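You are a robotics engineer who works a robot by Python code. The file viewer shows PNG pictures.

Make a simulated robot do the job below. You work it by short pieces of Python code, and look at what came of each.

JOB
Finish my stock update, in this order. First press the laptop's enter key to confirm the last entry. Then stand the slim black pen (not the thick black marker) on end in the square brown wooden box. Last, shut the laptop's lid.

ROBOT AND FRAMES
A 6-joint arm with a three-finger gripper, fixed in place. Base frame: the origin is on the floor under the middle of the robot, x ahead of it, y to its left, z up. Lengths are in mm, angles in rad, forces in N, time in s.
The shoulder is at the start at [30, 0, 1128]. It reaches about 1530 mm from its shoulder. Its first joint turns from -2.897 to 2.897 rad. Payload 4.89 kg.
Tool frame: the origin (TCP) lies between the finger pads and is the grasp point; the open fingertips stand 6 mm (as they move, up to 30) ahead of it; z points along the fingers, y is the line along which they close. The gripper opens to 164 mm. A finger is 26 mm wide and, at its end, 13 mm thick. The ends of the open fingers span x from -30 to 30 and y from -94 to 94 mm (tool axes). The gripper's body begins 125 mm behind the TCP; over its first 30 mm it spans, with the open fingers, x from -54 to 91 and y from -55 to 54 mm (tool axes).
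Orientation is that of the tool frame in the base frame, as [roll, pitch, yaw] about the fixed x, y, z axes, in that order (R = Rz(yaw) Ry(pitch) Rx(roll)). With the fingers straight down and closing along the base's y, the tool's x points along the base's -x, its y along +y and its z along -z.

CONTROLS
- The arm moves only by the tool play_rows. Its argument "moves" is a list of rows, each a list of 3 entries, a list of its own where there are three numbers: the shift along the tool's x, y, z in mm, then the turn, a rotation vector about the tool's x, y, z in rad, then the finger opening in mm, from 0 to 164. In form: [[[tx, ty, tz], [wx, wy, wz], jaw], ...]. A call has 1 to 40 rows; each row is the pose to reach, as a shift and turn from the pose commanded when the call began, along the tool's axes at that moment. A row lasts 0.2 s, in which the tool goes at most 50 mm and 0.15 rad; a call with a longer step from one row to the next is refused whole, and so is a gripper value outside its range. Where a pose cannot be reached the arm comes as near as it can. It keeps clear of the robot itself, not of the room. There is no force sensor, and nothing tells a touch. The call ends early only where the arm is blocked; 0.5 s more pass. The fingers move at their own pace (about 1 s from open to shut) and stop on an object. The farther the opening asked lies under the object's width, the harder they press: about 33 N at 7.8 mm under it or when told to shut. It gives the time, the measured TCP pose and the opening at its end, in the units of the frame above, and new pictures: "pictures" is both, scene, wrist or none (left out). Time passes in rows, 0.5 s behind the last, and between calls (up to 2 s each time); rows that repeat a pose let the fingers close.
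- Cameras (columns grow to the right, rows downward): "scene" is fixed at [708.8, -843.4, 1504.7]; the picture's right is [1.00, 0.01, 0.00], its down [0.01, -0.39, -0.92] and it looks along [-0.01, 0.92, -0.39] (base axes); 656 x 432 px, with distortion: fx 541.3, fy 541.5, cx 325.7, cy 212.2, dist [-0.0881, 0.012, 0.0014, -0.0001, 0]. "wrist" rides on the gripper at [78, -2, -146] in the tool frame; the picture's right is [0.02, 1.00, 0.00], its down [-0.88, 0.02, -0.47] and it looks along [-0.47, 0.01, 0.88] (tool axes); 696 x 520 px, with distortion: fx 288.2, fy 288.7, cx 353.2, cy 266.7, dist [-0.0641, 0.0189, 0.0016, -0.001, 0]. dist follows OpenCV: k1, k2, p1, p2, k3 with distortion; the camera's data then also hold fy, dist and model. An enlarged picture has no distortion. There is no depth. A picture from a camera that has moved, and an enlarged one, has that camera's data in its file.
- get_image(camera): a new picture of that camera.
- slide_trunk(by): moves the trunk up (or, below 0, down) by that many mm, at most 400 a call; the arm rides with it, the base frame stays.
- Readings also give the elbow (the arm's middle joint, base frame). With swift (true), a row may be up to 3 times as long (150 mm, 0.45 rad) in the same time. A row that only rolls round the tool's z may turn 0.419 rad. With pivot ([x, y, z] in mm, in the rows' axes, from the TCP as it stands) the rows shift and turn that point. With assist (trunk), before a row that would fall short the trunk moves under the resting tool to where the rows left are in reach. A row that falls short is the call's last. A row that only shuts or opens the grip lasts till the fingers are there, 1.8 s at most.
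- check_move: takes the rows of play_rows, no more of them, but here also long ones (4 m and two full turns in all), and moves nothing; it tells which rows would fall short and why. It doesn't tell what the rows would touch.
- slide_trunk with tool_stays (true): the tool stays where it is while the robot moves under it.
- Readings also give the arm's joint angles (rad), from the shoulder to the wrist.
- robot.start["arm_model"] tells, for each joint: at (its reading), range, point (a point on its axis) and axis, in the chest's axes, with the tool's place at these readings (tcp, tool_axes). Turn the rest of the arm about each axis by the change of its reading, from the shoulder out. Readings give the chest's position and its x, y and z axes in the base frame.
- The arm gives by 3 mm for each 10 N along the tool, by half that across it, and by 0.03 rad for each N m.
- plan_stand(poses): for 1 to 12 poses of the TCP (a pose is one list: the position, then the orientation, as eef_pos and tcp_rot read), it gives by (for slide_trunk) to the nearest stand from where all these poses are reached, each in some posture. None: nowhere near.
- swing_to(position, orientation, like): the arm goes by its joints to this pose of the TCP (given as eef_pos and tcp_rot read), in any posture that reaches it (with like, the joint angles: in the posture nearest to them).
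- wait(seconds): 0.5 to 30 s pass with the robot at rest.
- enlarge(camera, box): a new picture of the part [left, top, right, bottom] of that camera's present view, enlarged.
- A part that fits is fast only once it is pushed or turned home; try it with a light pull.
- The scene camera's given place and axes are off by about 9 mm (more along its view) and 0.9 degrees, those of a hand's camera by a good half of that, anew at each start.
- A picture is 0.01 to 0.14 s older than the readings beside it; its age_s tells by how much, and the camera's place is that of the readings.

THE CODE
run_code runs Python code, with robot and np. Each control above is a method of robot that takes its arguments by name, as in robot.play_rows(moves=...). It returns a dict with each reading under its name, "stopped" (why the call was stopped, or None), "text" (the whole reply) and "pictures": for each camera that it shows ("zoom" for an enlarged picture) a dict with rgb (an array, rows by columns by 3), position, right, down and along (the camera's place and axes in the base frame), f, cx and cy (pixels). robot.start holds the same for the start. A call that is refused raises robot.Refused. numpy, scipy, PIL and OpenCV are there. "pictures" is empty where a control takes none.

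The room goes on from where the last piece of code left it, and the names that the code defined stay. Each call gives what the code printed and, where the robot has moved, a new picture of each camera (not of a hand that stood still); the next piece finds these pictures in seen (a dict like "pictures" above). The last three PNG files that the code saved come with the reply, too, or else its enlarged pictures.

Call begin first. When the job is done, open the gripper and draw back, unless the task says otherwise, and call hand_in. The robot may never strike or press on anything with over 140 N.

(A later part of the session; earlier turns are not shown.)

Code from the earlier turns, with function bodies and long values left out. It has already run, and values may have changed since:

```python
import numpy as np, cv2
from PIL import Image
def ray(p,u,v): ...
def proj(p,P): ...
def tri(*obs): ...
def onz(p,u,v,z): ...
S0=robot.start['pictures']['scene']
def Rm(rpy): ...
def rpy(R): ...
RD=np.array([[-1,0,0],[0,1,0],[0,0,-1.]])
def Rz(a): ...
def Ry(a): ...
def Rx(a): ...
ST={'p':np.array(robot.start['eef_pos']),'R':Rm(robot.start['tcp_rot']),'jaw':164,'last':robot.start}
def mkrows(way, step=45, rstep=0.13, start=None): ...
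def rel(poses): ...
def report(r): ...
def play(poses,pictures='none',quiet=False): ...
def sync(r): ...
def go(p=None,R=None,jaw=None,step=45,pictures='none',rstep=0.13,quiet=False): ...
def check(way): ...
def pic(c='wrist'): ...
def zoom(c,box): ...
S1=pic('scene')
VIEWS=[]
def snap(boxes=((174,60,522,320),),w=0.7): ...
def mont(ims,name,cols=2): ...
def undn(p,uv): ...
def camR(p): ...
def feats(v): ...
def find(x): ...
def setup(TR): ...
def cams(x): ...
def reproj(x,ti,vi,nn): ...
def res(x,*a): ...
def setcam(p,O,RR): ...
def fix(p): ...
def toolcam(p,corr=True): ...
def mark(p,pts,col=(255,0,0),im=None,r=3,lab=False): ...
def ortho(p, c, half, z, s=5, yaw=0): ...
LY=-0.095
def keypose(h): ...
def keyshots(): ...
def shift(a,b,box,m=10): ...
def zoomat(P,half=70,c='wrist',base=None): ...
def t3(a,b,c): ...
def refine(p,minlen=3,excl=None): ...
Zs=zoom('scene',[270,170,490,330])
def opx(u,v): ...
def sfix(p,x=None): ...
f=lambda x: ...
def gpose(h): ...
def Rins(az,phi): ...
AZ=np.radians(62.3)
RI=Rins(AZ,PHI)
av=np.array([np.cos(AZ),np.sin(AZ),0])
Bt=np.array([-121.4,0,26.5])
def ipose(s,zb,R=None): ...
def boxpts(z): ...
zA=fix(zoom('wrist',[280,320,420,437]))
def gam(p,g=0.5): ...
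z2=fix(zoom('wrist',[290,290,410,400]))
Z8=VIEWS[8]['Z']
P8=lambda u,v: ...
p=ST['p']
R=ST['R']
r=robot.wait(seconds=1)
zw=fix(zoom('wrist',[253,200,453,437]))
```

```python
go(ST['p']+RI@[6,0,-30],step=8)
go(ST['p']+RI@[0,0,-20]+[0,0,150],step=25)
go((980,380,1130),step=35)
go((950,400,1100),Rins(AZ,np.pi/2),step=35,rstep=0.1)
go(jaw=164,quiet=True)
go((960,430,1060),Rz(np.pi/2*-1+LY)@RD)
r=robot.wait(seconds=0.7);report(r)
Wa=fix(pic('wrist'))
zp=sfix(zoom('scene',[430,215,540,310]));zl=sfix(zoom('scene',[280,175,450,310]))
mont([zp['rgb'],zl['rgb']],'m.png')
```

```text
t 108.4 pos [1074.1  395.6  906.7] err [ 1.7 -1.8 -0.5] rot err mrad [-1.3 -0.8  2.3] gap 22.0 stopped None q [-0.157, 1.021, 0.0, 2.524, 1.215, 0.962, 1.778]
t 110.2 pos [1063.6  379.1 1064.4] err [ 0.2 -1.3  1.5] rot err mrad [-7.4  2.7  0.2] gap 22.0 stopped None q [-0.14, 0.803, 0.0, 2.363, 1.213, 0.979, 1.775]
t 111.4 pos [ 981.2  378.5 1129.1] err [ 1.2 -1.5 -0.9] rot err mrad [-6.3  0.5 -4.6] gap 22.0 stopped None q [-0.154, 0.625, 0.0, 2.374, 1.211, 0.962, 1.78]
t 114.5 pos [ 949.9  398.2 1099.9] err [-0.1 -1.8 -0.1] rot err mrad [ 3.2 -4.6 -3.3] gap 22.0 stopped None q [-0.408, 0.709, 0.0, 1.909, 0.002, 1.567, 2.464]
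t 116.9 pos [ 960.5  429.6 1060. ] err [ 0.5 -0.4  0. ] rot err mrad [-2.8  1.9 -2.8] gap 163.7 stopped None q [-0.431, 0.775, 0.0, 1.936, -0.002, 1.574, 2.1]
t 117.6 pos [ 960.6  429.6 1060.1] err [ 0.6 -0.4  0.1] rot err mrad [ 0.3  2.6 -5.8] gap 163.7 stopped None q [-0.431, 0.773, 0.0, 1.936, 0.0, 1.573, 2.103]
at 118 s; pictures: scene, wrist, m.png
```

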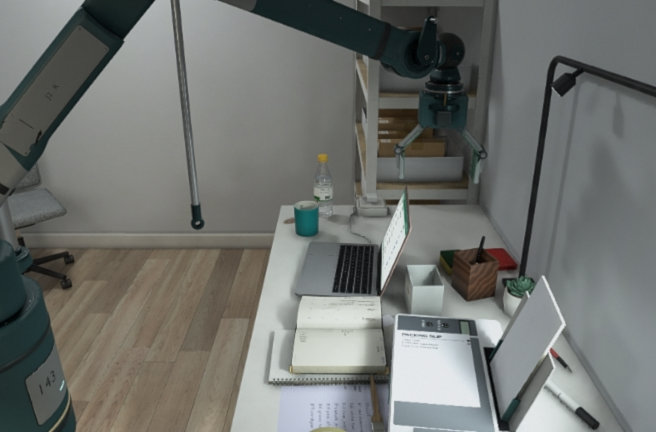

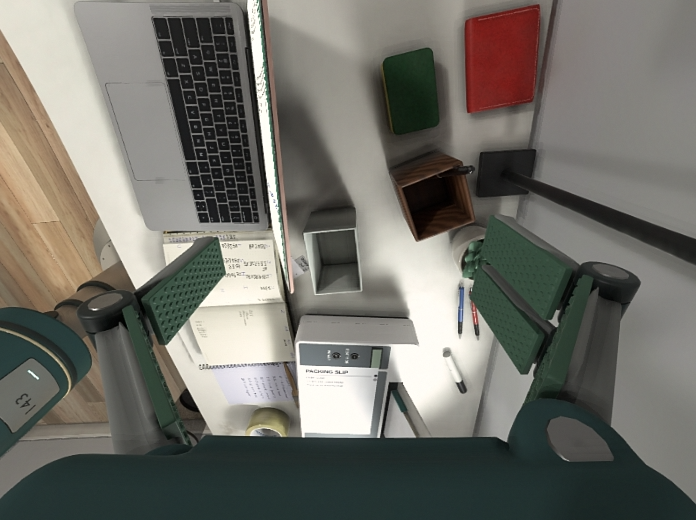

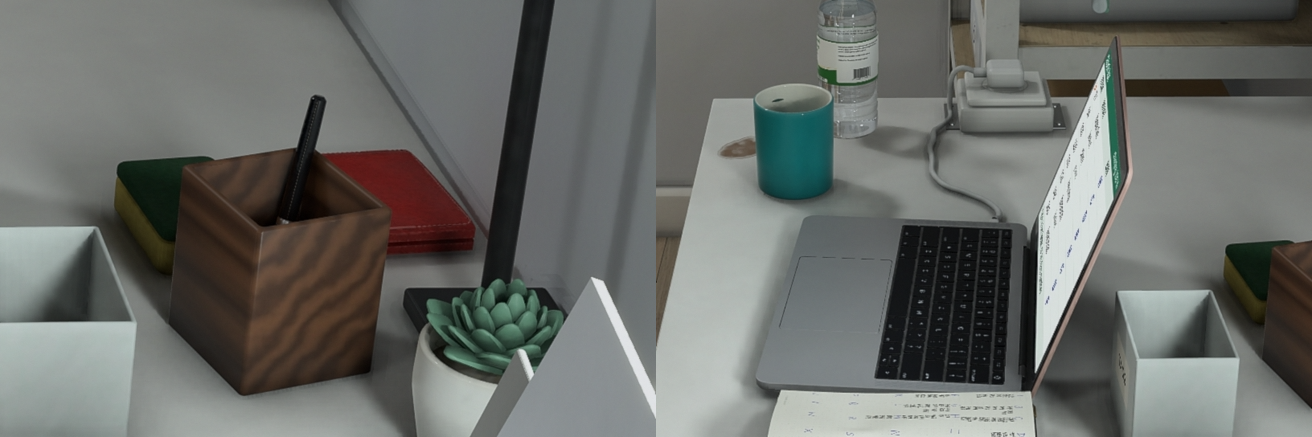

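```python
go((760,400,1040),Rz(np.pi/2*-1+LY)@RD);robot.wait(seconds=0.7)
Wb=fix(pic('wrist'));Zb=fix(zoom('wrist',[250,90,510,285]))
o1=ortho(VIEWS[4]['W'],(735,500),(130,190),764,3,LY)
o2=ortho(Wb,(735,500),(130,190),764,3,LY)
mont([o1,o2],'m.png',1)
def toL(P): return Rz(-LY)@(np.array(P)-[735,500,0])
def fromL(P): return Rz(LY)@np.array(P,float)+[735,500,0]
mont([Zb['rgb'],Wb['rgb']],'m2.png')
```

```text
t 119.0 pos [ 759.6  398.2 1040.2] err [-0.4 -1.8  0.2] rot err mrad [  2.  -10.8  -5.8] gap 163.7 stopped None q [-0.501, 0.492, 0.0, 2.182, -0.003, 1.56, 2.173]
at 120 s; pictures: scene, wrist, m.png, m2.png
```

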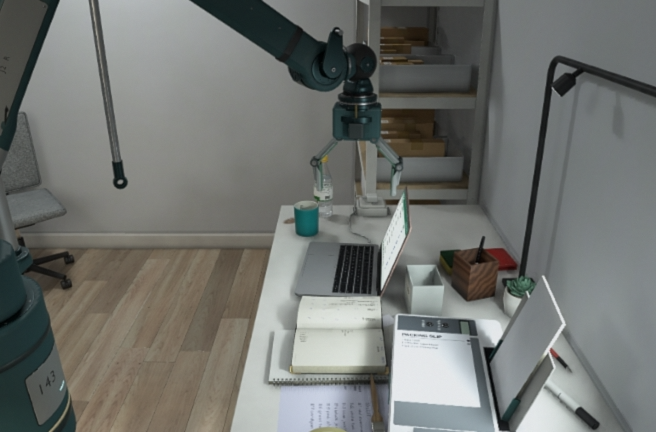

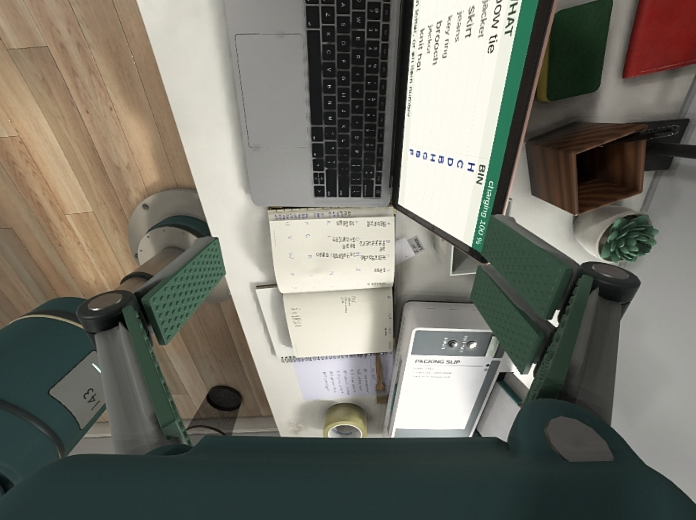

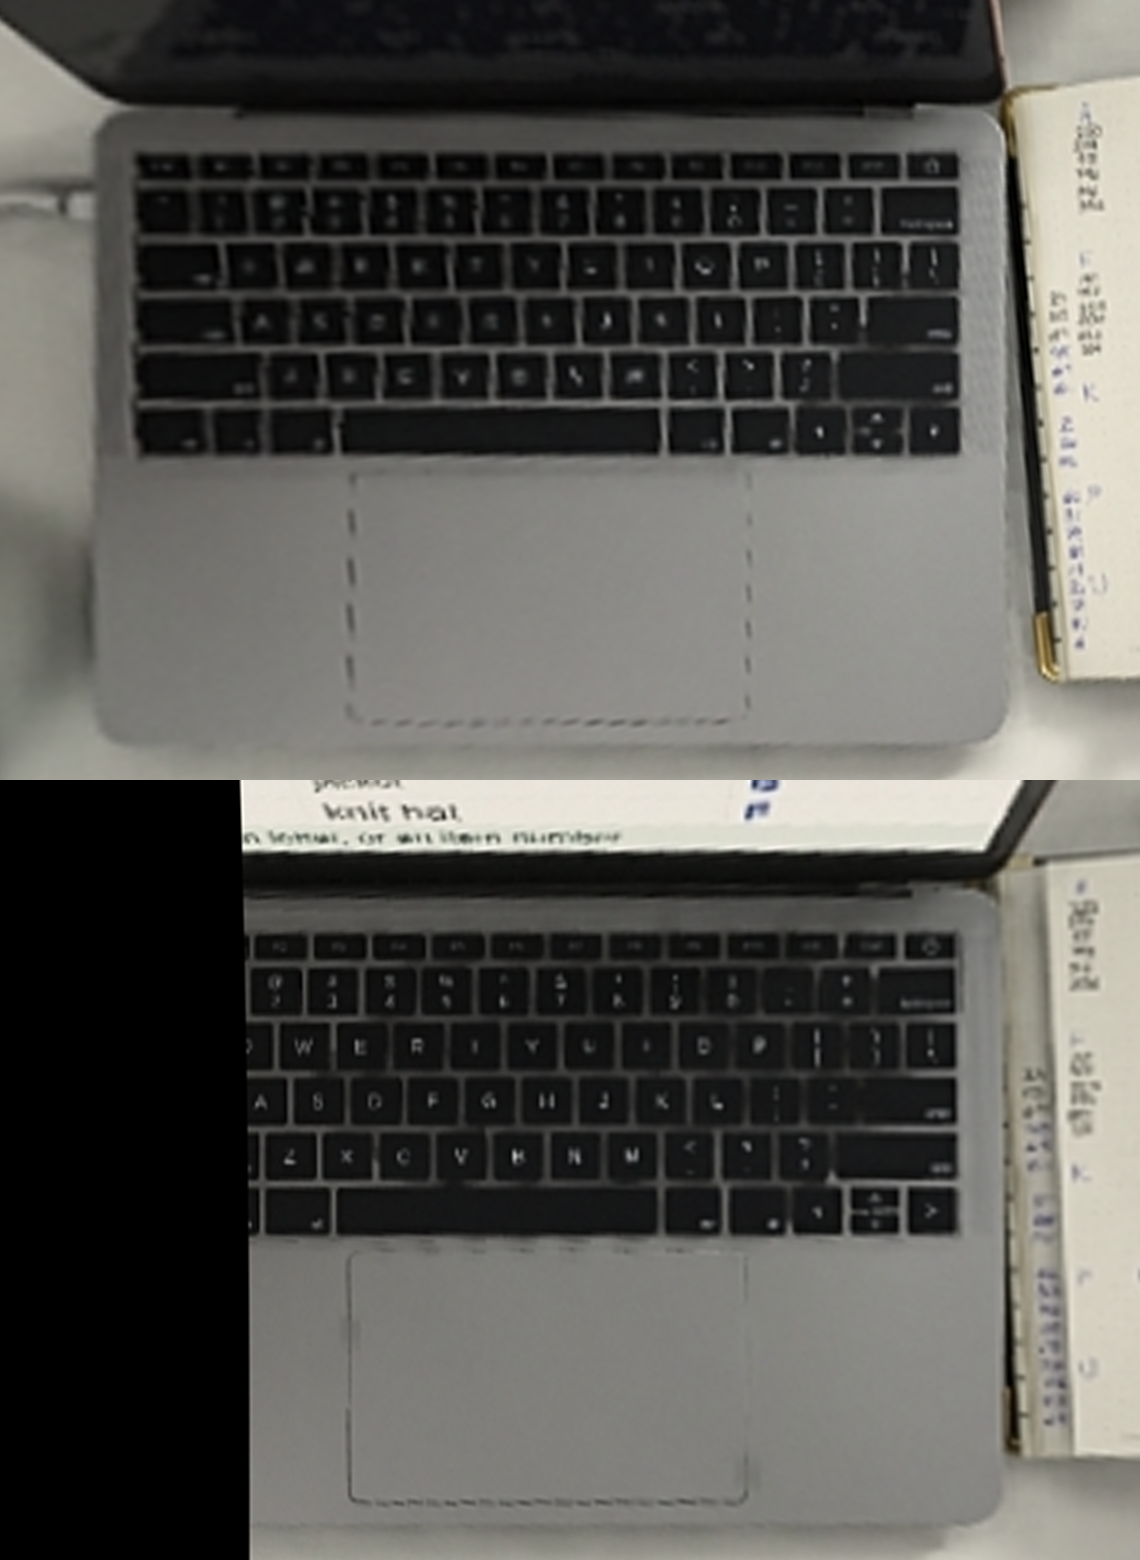

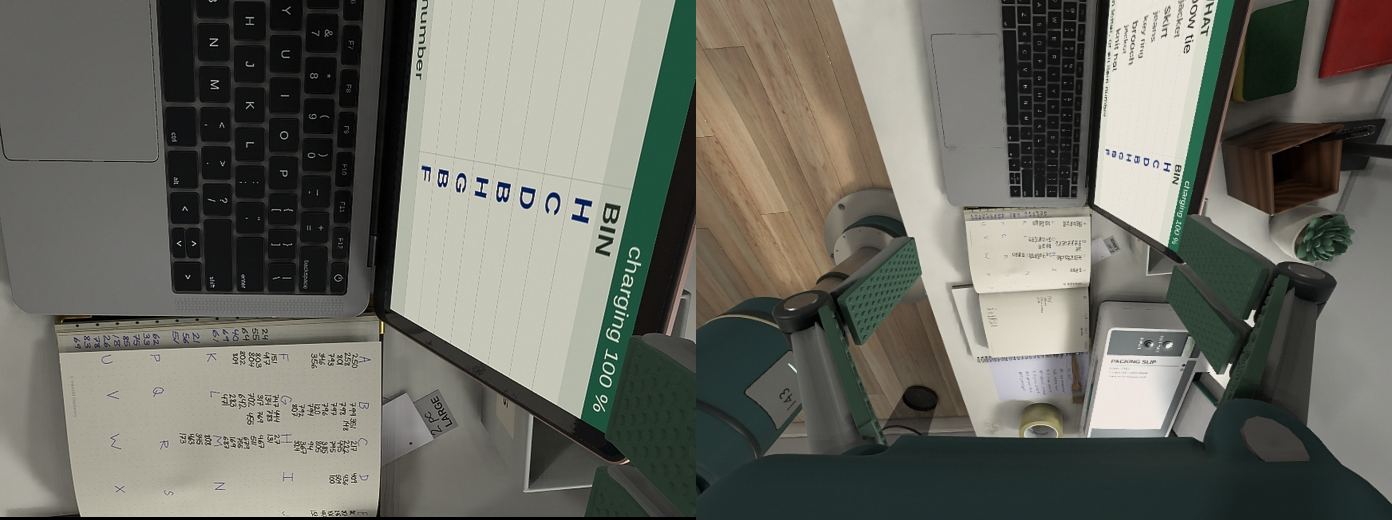

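```python
H=np.array([93.2,7,759.])
CP=np.array([0,6.3,21.7])
def lidpose(adeg,r=185,h=16.3):
    a=np.radians(adeg);tilt=np.radians(np.interp(adeg,[50,110],[0,25]))
    R=Rz(LY)@Ry(tilt)@Rz(np.pi/2)@RD
    C=fromL(H+r*np.array([-np.cos(a),0,np.sin(a)])+h*np.array([np.sin(a),0,np.cos(a)]))
    return C-R@CP,R,0
go((780,450,1080),Rz(LY)@RD,0)
go((820,470,1080),Rz(LY+np.pi/2)@RD,0)
check([lidpose(116,280),lidpose(116),lidpose(90),lidpose(60),lidpose(30),lidpose(0)])
go(*lidpose(116,290),step=30)
go(*lidpose(116),step=20)
r=robot.wait(seconds=0.5);report(r)
LB=[280,150,450,310]
zl0=sfix(zoom('scene',LB))
```

```text
t 122.8 pos [ 780.   448.3 1080.7] err [ 0.  -1.7  0.7] rot err mrad [ 0.6 -0.1 -5.6] gap 0.0 stopped None q [-0.539, 0.522, 0.0, 2.075, 0.0, 1.571, 0.637]
t 125.9 pos [ 821.1  468.7 1079.3] err [ 1.1 -1.3 -0.7] rot err mrad [-0.8  2.7  2.8] gap 0.0 stopped None q [-0.534, 0.59, 0.0, 2.033, 0.002, 1.573, -0.944]
every row is in reach
t 127.5 pos [ 985.1  480.1 1029.2] err [ 0.7 -3.2 -0.3] rot err mrad [-4.8  2.7 -0.2] gap 0.0 stopped None q [-0.41, 1.134, 0.0, 1.719, 0.218, 1.953, -1.023]
t 129.1 pos [937.3 485.6 934.3] err [-1.3 -2.  -0.8] rot err mrad [ 2.   0.1 -3.2] gap 0.0 stopped None q [-0.429, 1.093, 0.0, 1.941, 0.232, 1.944, -1.0]
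t 129.6 pos [937.5 485.9 934.8] err [-1.1 -1.7 -0.3] rot err mrad [ 1.2  2.2 -0.2] gap 0.0 stopped None q [-0.429, 1.094, 0.0, 1.939, 0.232, 1.946, -1.0]
at 130 s; pictures: scene, wrist, 233_zoom.png
```

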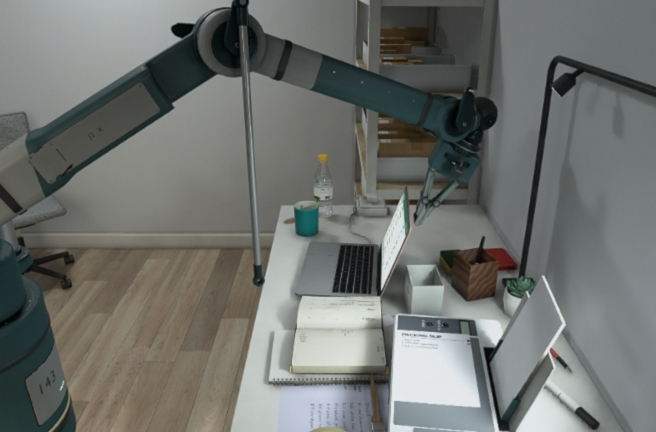

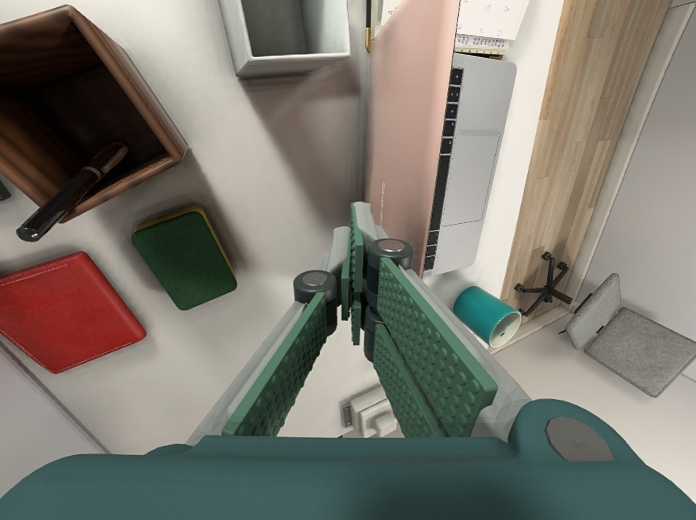

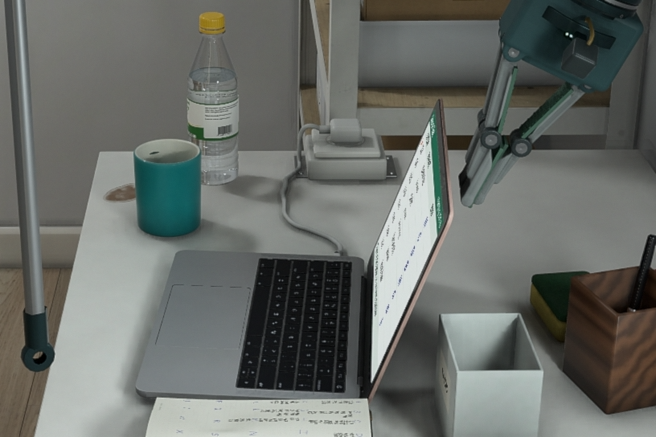

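```python
r=play([lidpose(a) for a in np.arange(114,84.9,-1.5)])
zl=sfix(zoom('scene',LB))
print('base shift',shift(zl0['rgb'],zl['rgb'],(130,340,260,396),20))
```

```text
t 133.9 pos [842.5 496.4 963.9] err [ 0.8 -0.5 -0.2] rot err mrad [-2.1 -1.4 -0.2] gap 0.0 stopped None q [-0.504, 0.836, 0.0, 2.096, 0.145, 1.782, -0.955]
base shift [-0.2  0.1  9.9]
at 134 s; pictures: scene, wrist, 236_zoom.png
```

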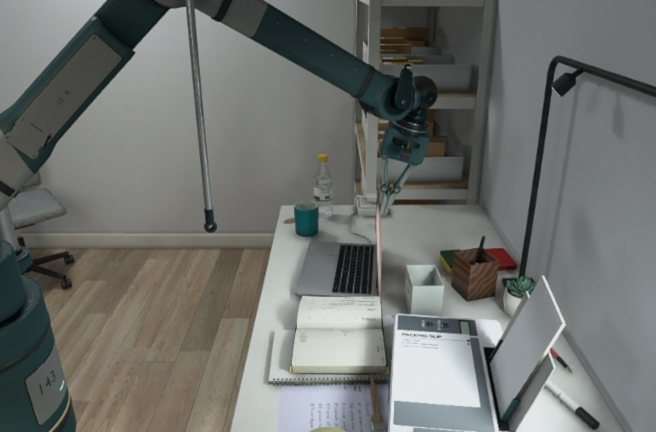

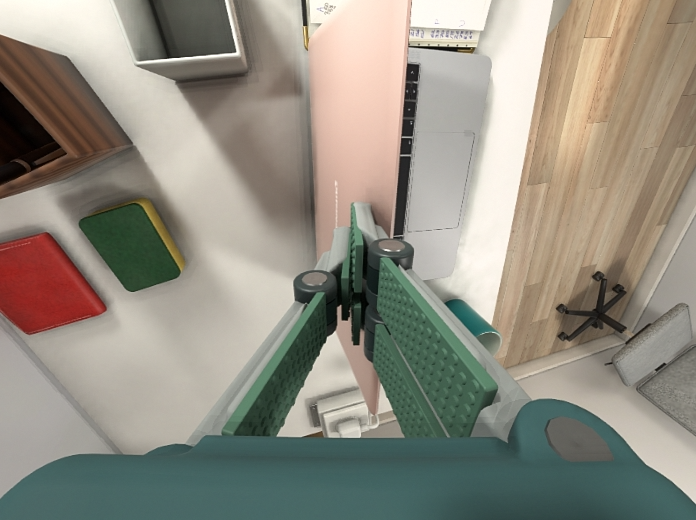

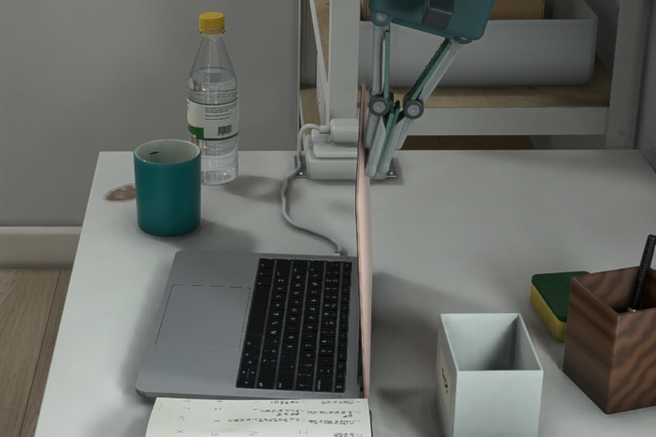

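```python
r=play([lidpose(a) for a in np.arange(84,44.9,-1.5)])
zl=sfix(zoom('scene',LB))
sh=shift(zl0['rgb'],zl['rgb'],(130,360,230,396),20);print('base shift',sh)
if abs(sh[0])<3 and not r['stopped']:
    r=play([lidpose(a) for a in np.arange(43.5,10,-1.5)])
    zl=sfix(zoom('scene',[280,235,400,315]))
```

```text
t 139.6 pos [717.5 507.5 922.5] err [ 1.5 -1.3 -0.5] rot err mrad [4.  0.2 4.8] gap 0.0 stopped None q [-0.635, 0.651, 0.0, 2.339, 0.003, 1.569, -0.841]
base shift [1.9 0.7 8.9]
t 144.6 pos [656.7 513.8 829.9] err [ 0.1 -0.7 -0.5] rot err mrad [4.2 2.2 4.8] gap 0.0 stopped None q [-0.684, 0.723, 0.0, 2.522, 0.003, 1.571, -0.792]
at 145 s; pictures: scene, wrist, 239_zoom.png, 241_zoom.png
```

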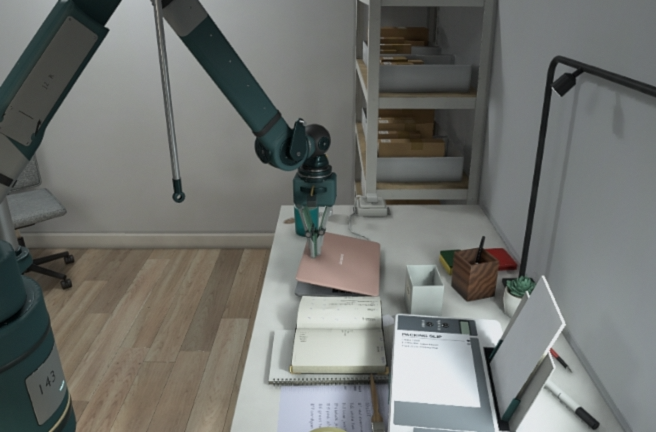

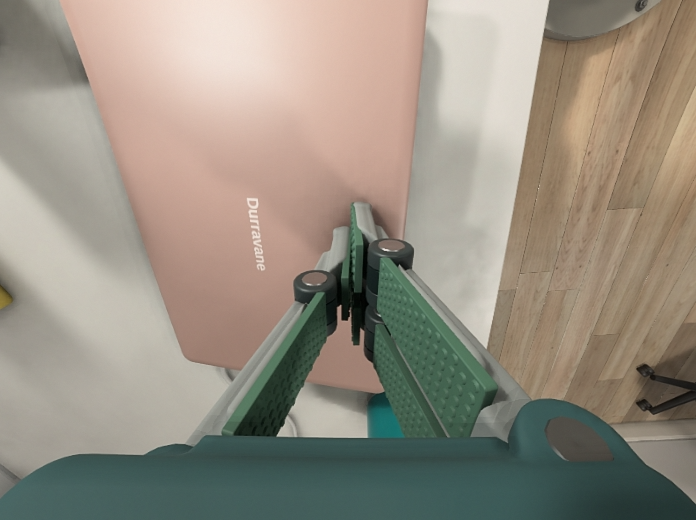

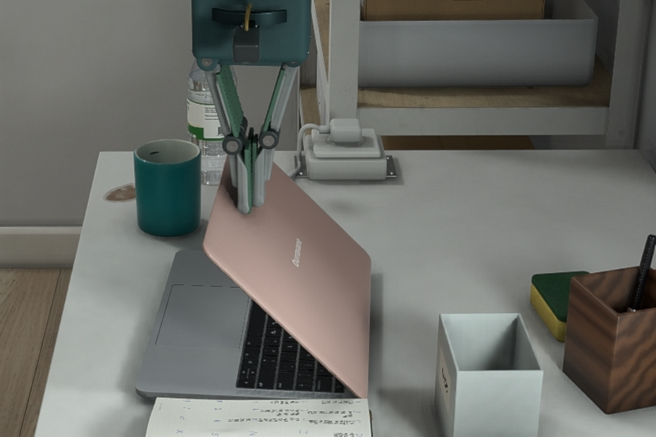

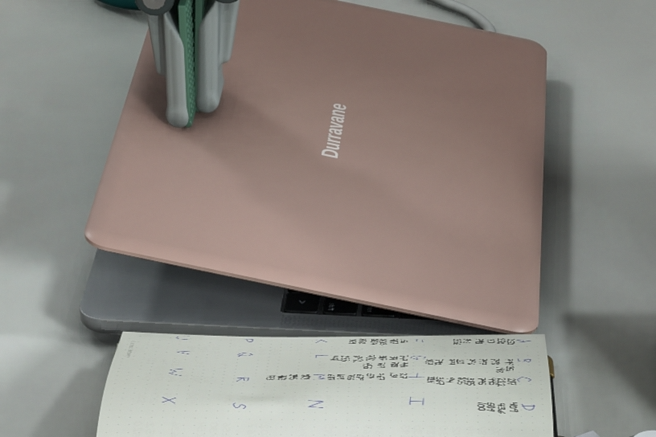

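```python
play([lidpose(a) for a in (9,7.5,6,4.5,3)])
CB=[288,272,336,304]
prev=zoom('scene',CB);LL=[prev]
for a in (2,1.3,0.6,0,-0.5,-1,-1.5):
    r=play([lidpose(a)],quiet=True)
    z=zoom('scene',CB);LL.append(z)
    e=np.array(r['eef_pos'])-ST['p'];print(a,r['eef_pos'],e)
    if e[2]>1.4: break
mont([x['rgb'] for x in (LL[0],LL[-3],LL[-2],LL[-1])],'m.png')
```

```text
t 146.0 pos [651.5 513.6 806.7] err [-0.2 -1.4  0. ] rot err mrad [3.4 4.3 2.8] gap 0.0 stopped None q [-0.689, 0.754, 0.0, 2.559, 0.003, 1.571, -0.789]
2 [651.4, 513.8, 803.4] [ 0.2 -1.2 -0. ]
1.3 [651.6, 514.8, 799.6] [ 0.6 -0.2 -1.6]
0.6 [651.8, 514.0, 799.4] [ 1.1 -1.1  0.5]
0 [650.6, 514.4, 796.9] [ 0.1 -0.7 -0.1]
-0.5 [650.6, 514.4, 796.8] [ 0.2 -0.7  1.4]
at 148 s; pictures: scene, wrist, m.png
```

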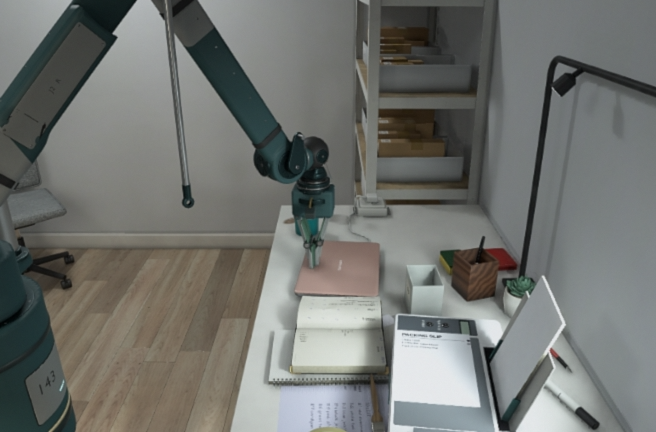

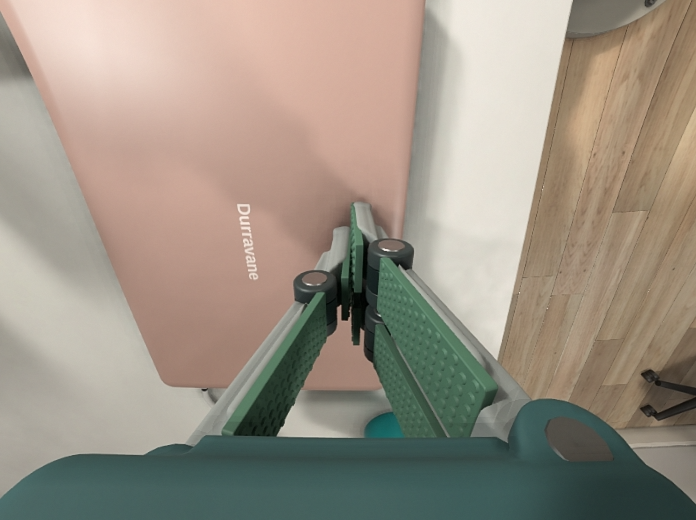

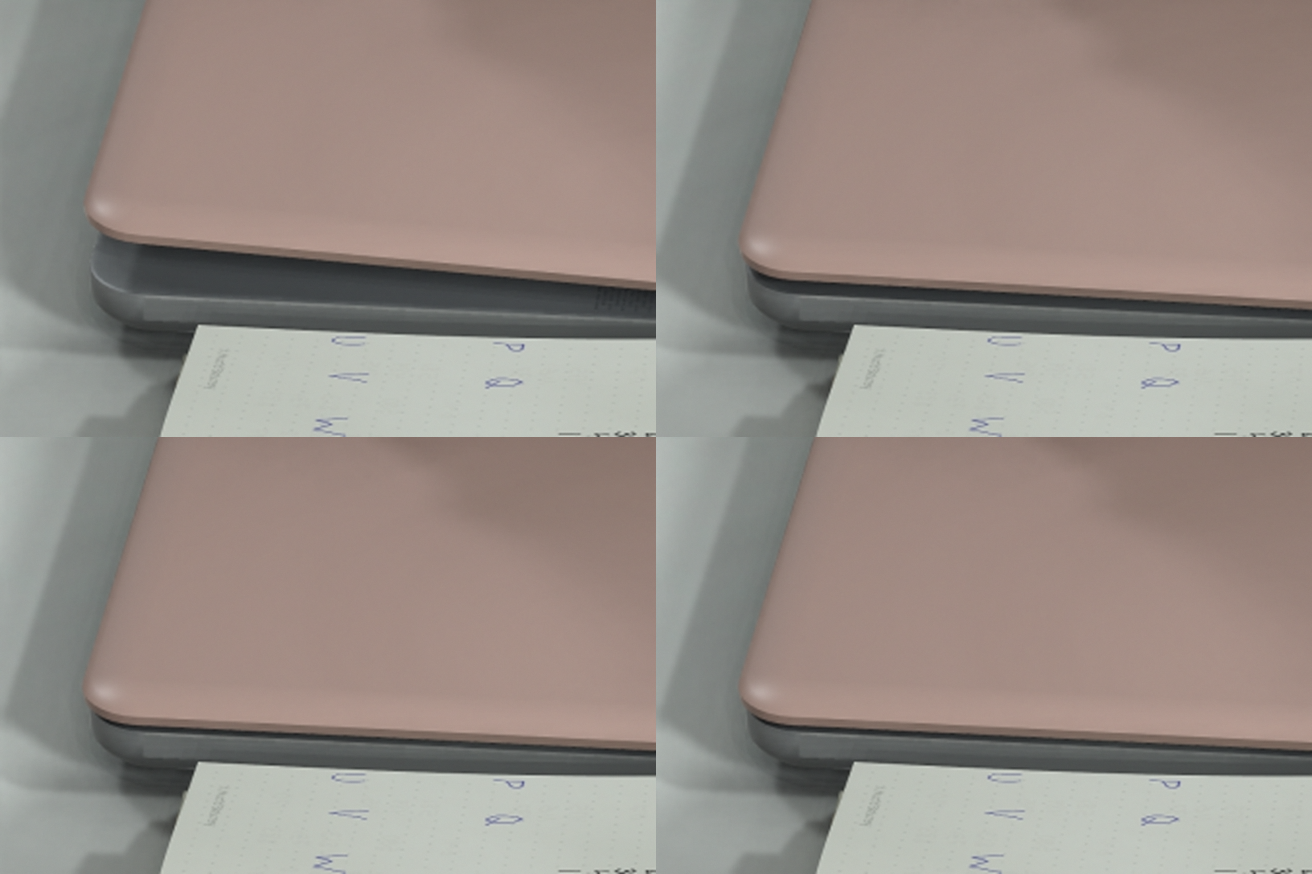

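```python
r=play([lidpose(-1.0)]*2)
z1=zoom('scene',CB);print('lid move',shift(LL[-1]['rgb'],z1['rgb'],(70,215,180,285),14))
go(lidpose(0)[0]+[0,0,40],step=10)
go(ST['p']+[0,0,130],step=35)
go((600,420,1120),RD,164)
r=robot.wait(seconds=3);report(r)
z2_=zoom('scene',CB);print('lid after release',shift(z1['rgb'],z2_['rgb'],(70,215,180,285),14))
zp2=zoom('scene',[430,215,540,310]);print('pen move',shift(zp['rgb'],zp2['rgb'],(295,85,340,140),14))
Sf=pic('scene')
mont([z1['rgb'],z2_['rgb'],zp2['rgb'],zoom('scene',[280,225,400,305])['rgb']],'m.png')
D=np.clip(np.abs(Sf['rgb'].astype(int)-S0['rgb'].astype(int))*3,0,255).astype(np.uint8)
mont([S0['rgb'],Sf['rgb'],D],'m2.png')
```

```text
t 148.8 pos [650.5 514.5 796.8] err [ 0.2 -0.6  3. ] rot err mrad [ 0.9 -0.7  3.8] gap 0.0 stopped None q [-0.691, 0.768, 0.0, 2.573, 0.0, 1.569, -0.787]
lid move [ 0.  0. 10.]
t 150.3 pos [650.6 513.7 836.9] err [ 0.1 -1.4 -0.1] rot err mrad [4.2 2.2 3.8] gap 0.0 stopped None q [-0.689, 0.71, 0.0, 2.517, 0.005, 1.571, -0.789]
t 151.5 pos [651.7 513.8 967.3] err [ 1.2 -1.3  0.3] rot err mrad [2.2 2.4 3.8] gap 0.0 stopped None q [-0.689, 0.541, 0.0, 2.318, 0.005, 1.573, -0.787]
t 154.3 pos [ 599.8  419.7 1118.6] err [-0.2 -0.3 -1.4] rot err mrad [ 2.6 -3.  -4.6] gap 163.4 stopped None q [-0.634, 0.239, 0.0, 2.124, 0.002, 1.567, 0.639]
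t 157.3 pos [ 600.6  418.5 1118.6] err [ 0.6 -1.5 -1.4] rot err mrad [ 0.6  2.  -0.6] gap 163.4 stopped None q [-0.634, 0.241, 0.0, 2.124, 0.002, 1.569, 0.634]
lid after release [ 0.  0. 10.]
pen move [ 0.1  0.1 10. ]
at 157 s; pictures: scene, wrist, m.png, m2.png
```

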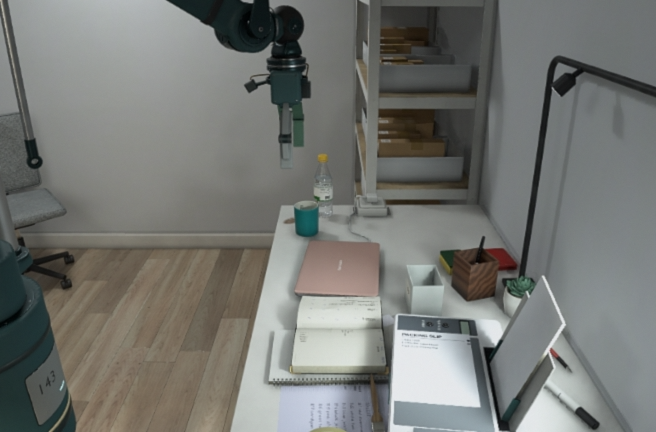

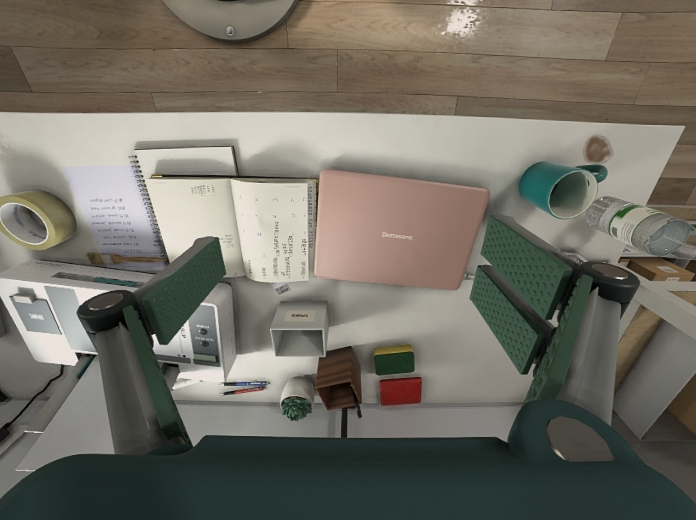

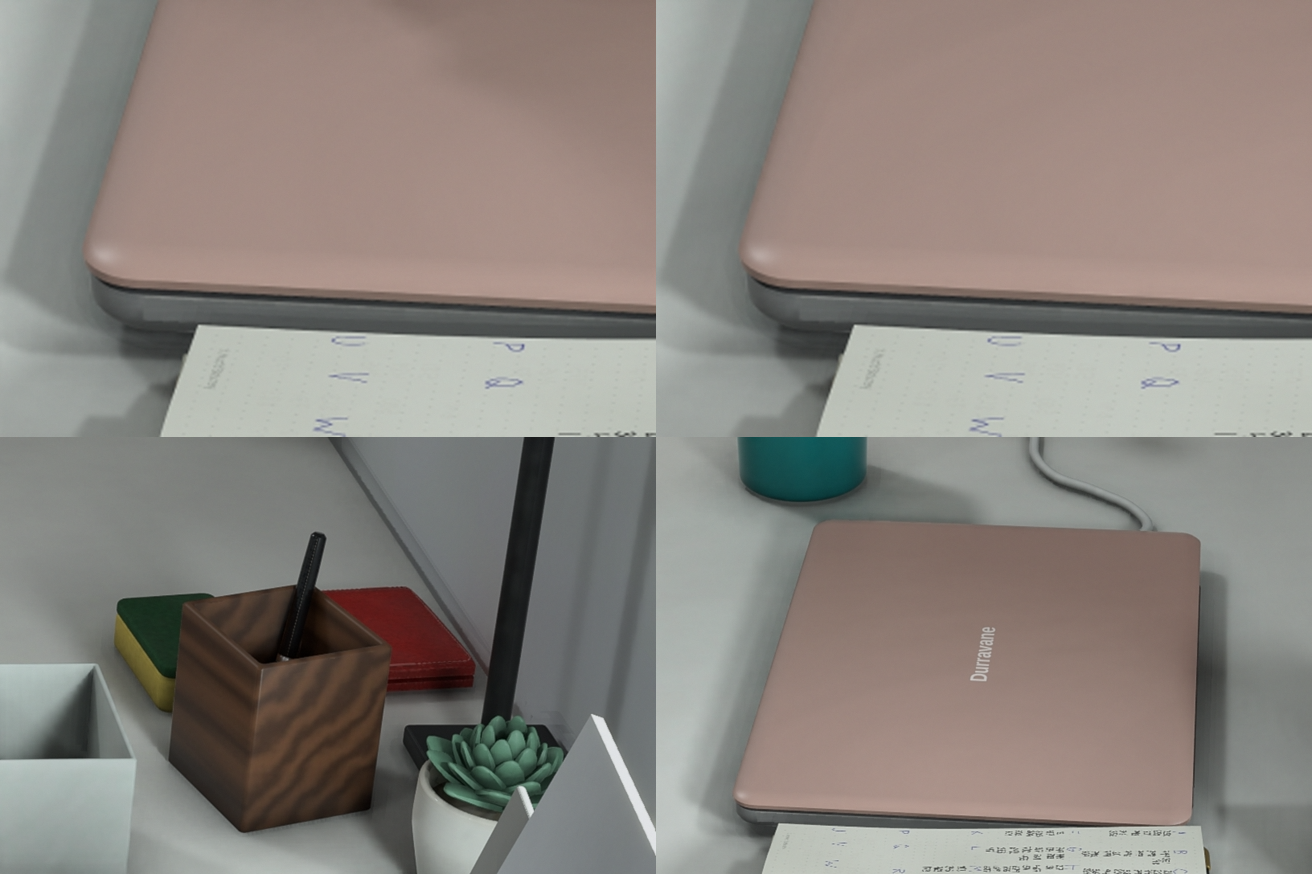

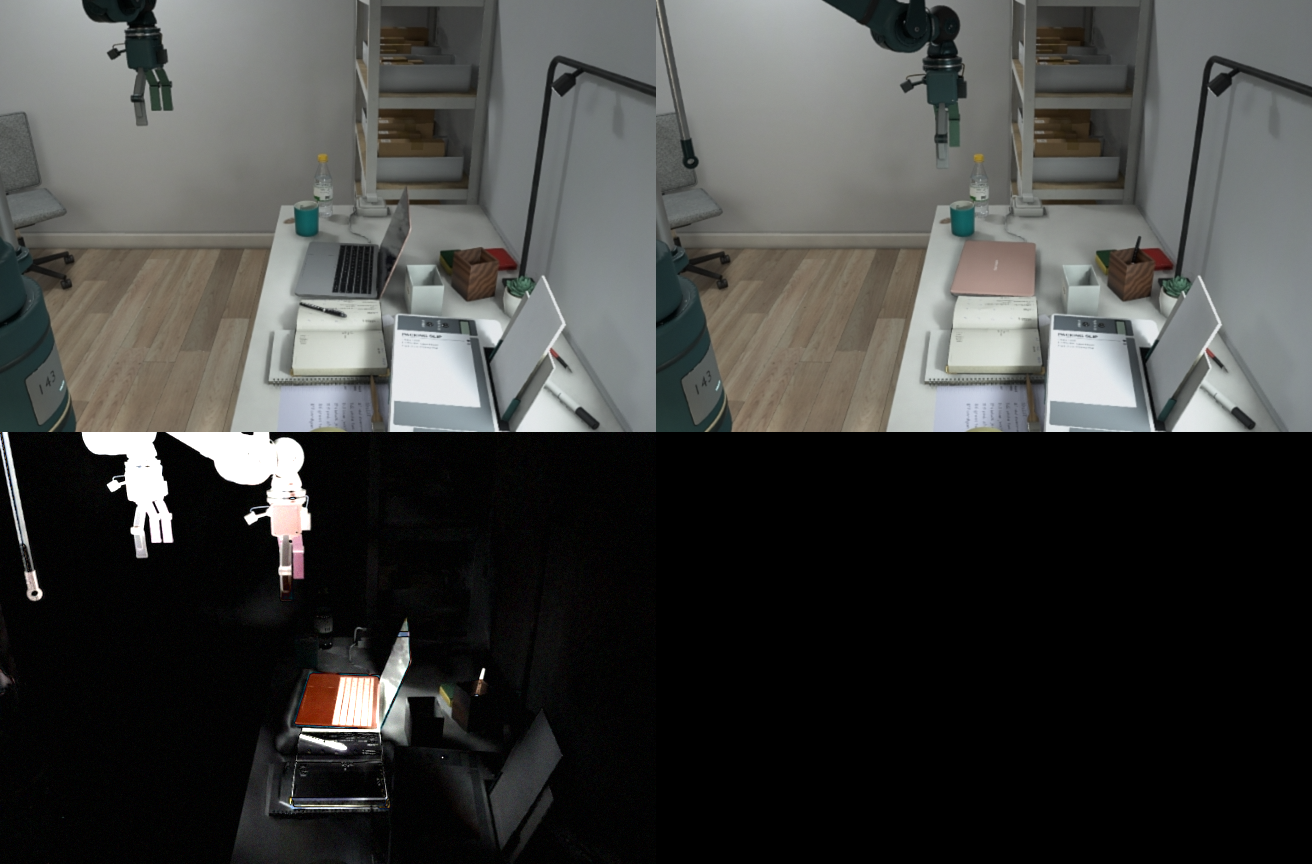

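```python
zq=zoom('scene',[410,308,480,345])
c=lambda S,b:cv2.resize(S['rgb'][b[1]:b[3],b[0]:b[2]],None,fx=9,fy=9,interpolation=cv2.INTER_CUBIC)
b=[410,308,480,345]
mont([c(S0,b),c(S1,b),c(Sf,b),zq['rgb']],'m.png')
print('notebook px',shift(S0['rgb'],Sf['rgb'],(288,358,312,382),6),shift(S0['rgb'],Sf['rgb'],(370,358,390,380),6))
```

```text
notebook px [-0.2 -3.3  9.3] [-1.2 -1.8  9.8]
at 157 s; pictures: m.png
```

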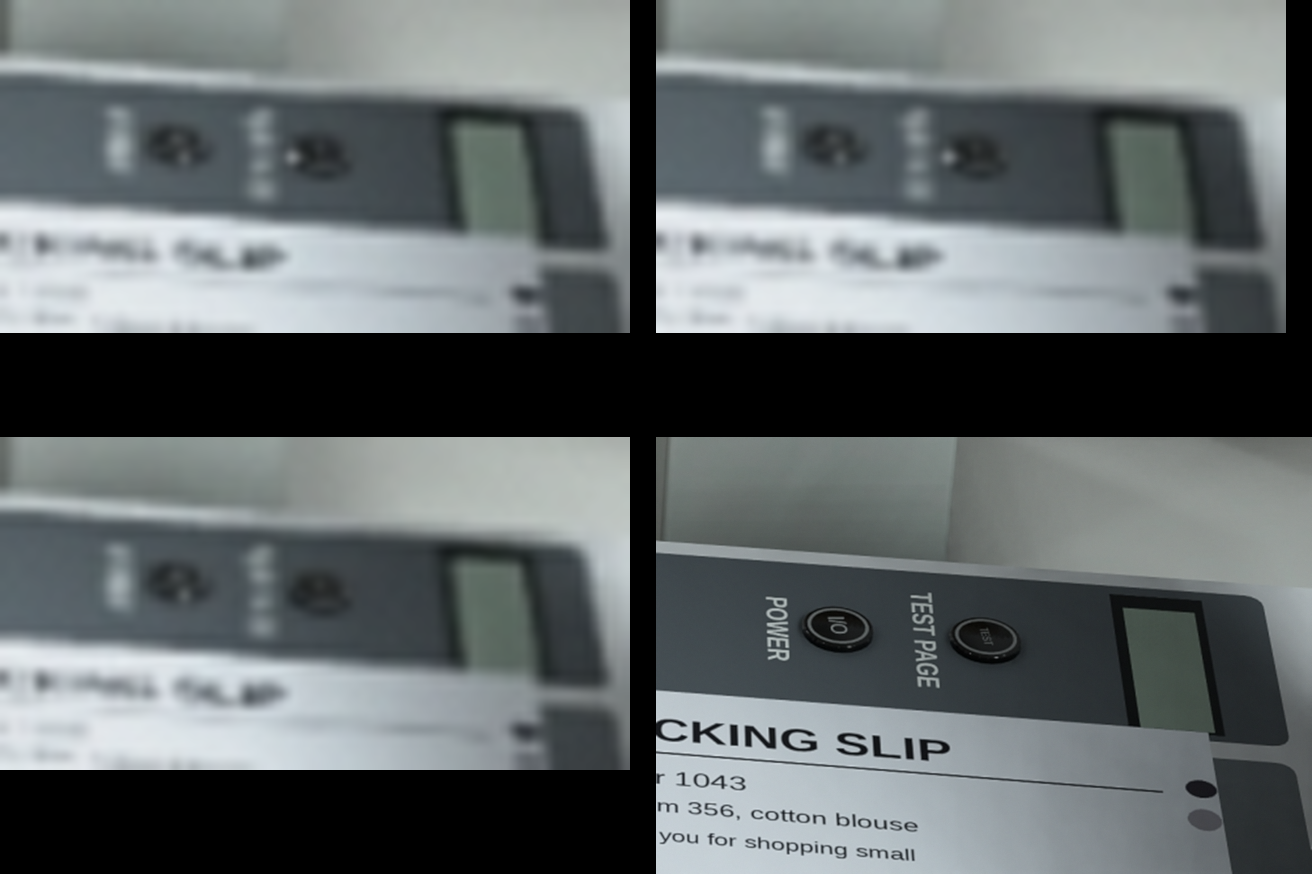

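Request:
hand_in()

```text
Handed in.
```

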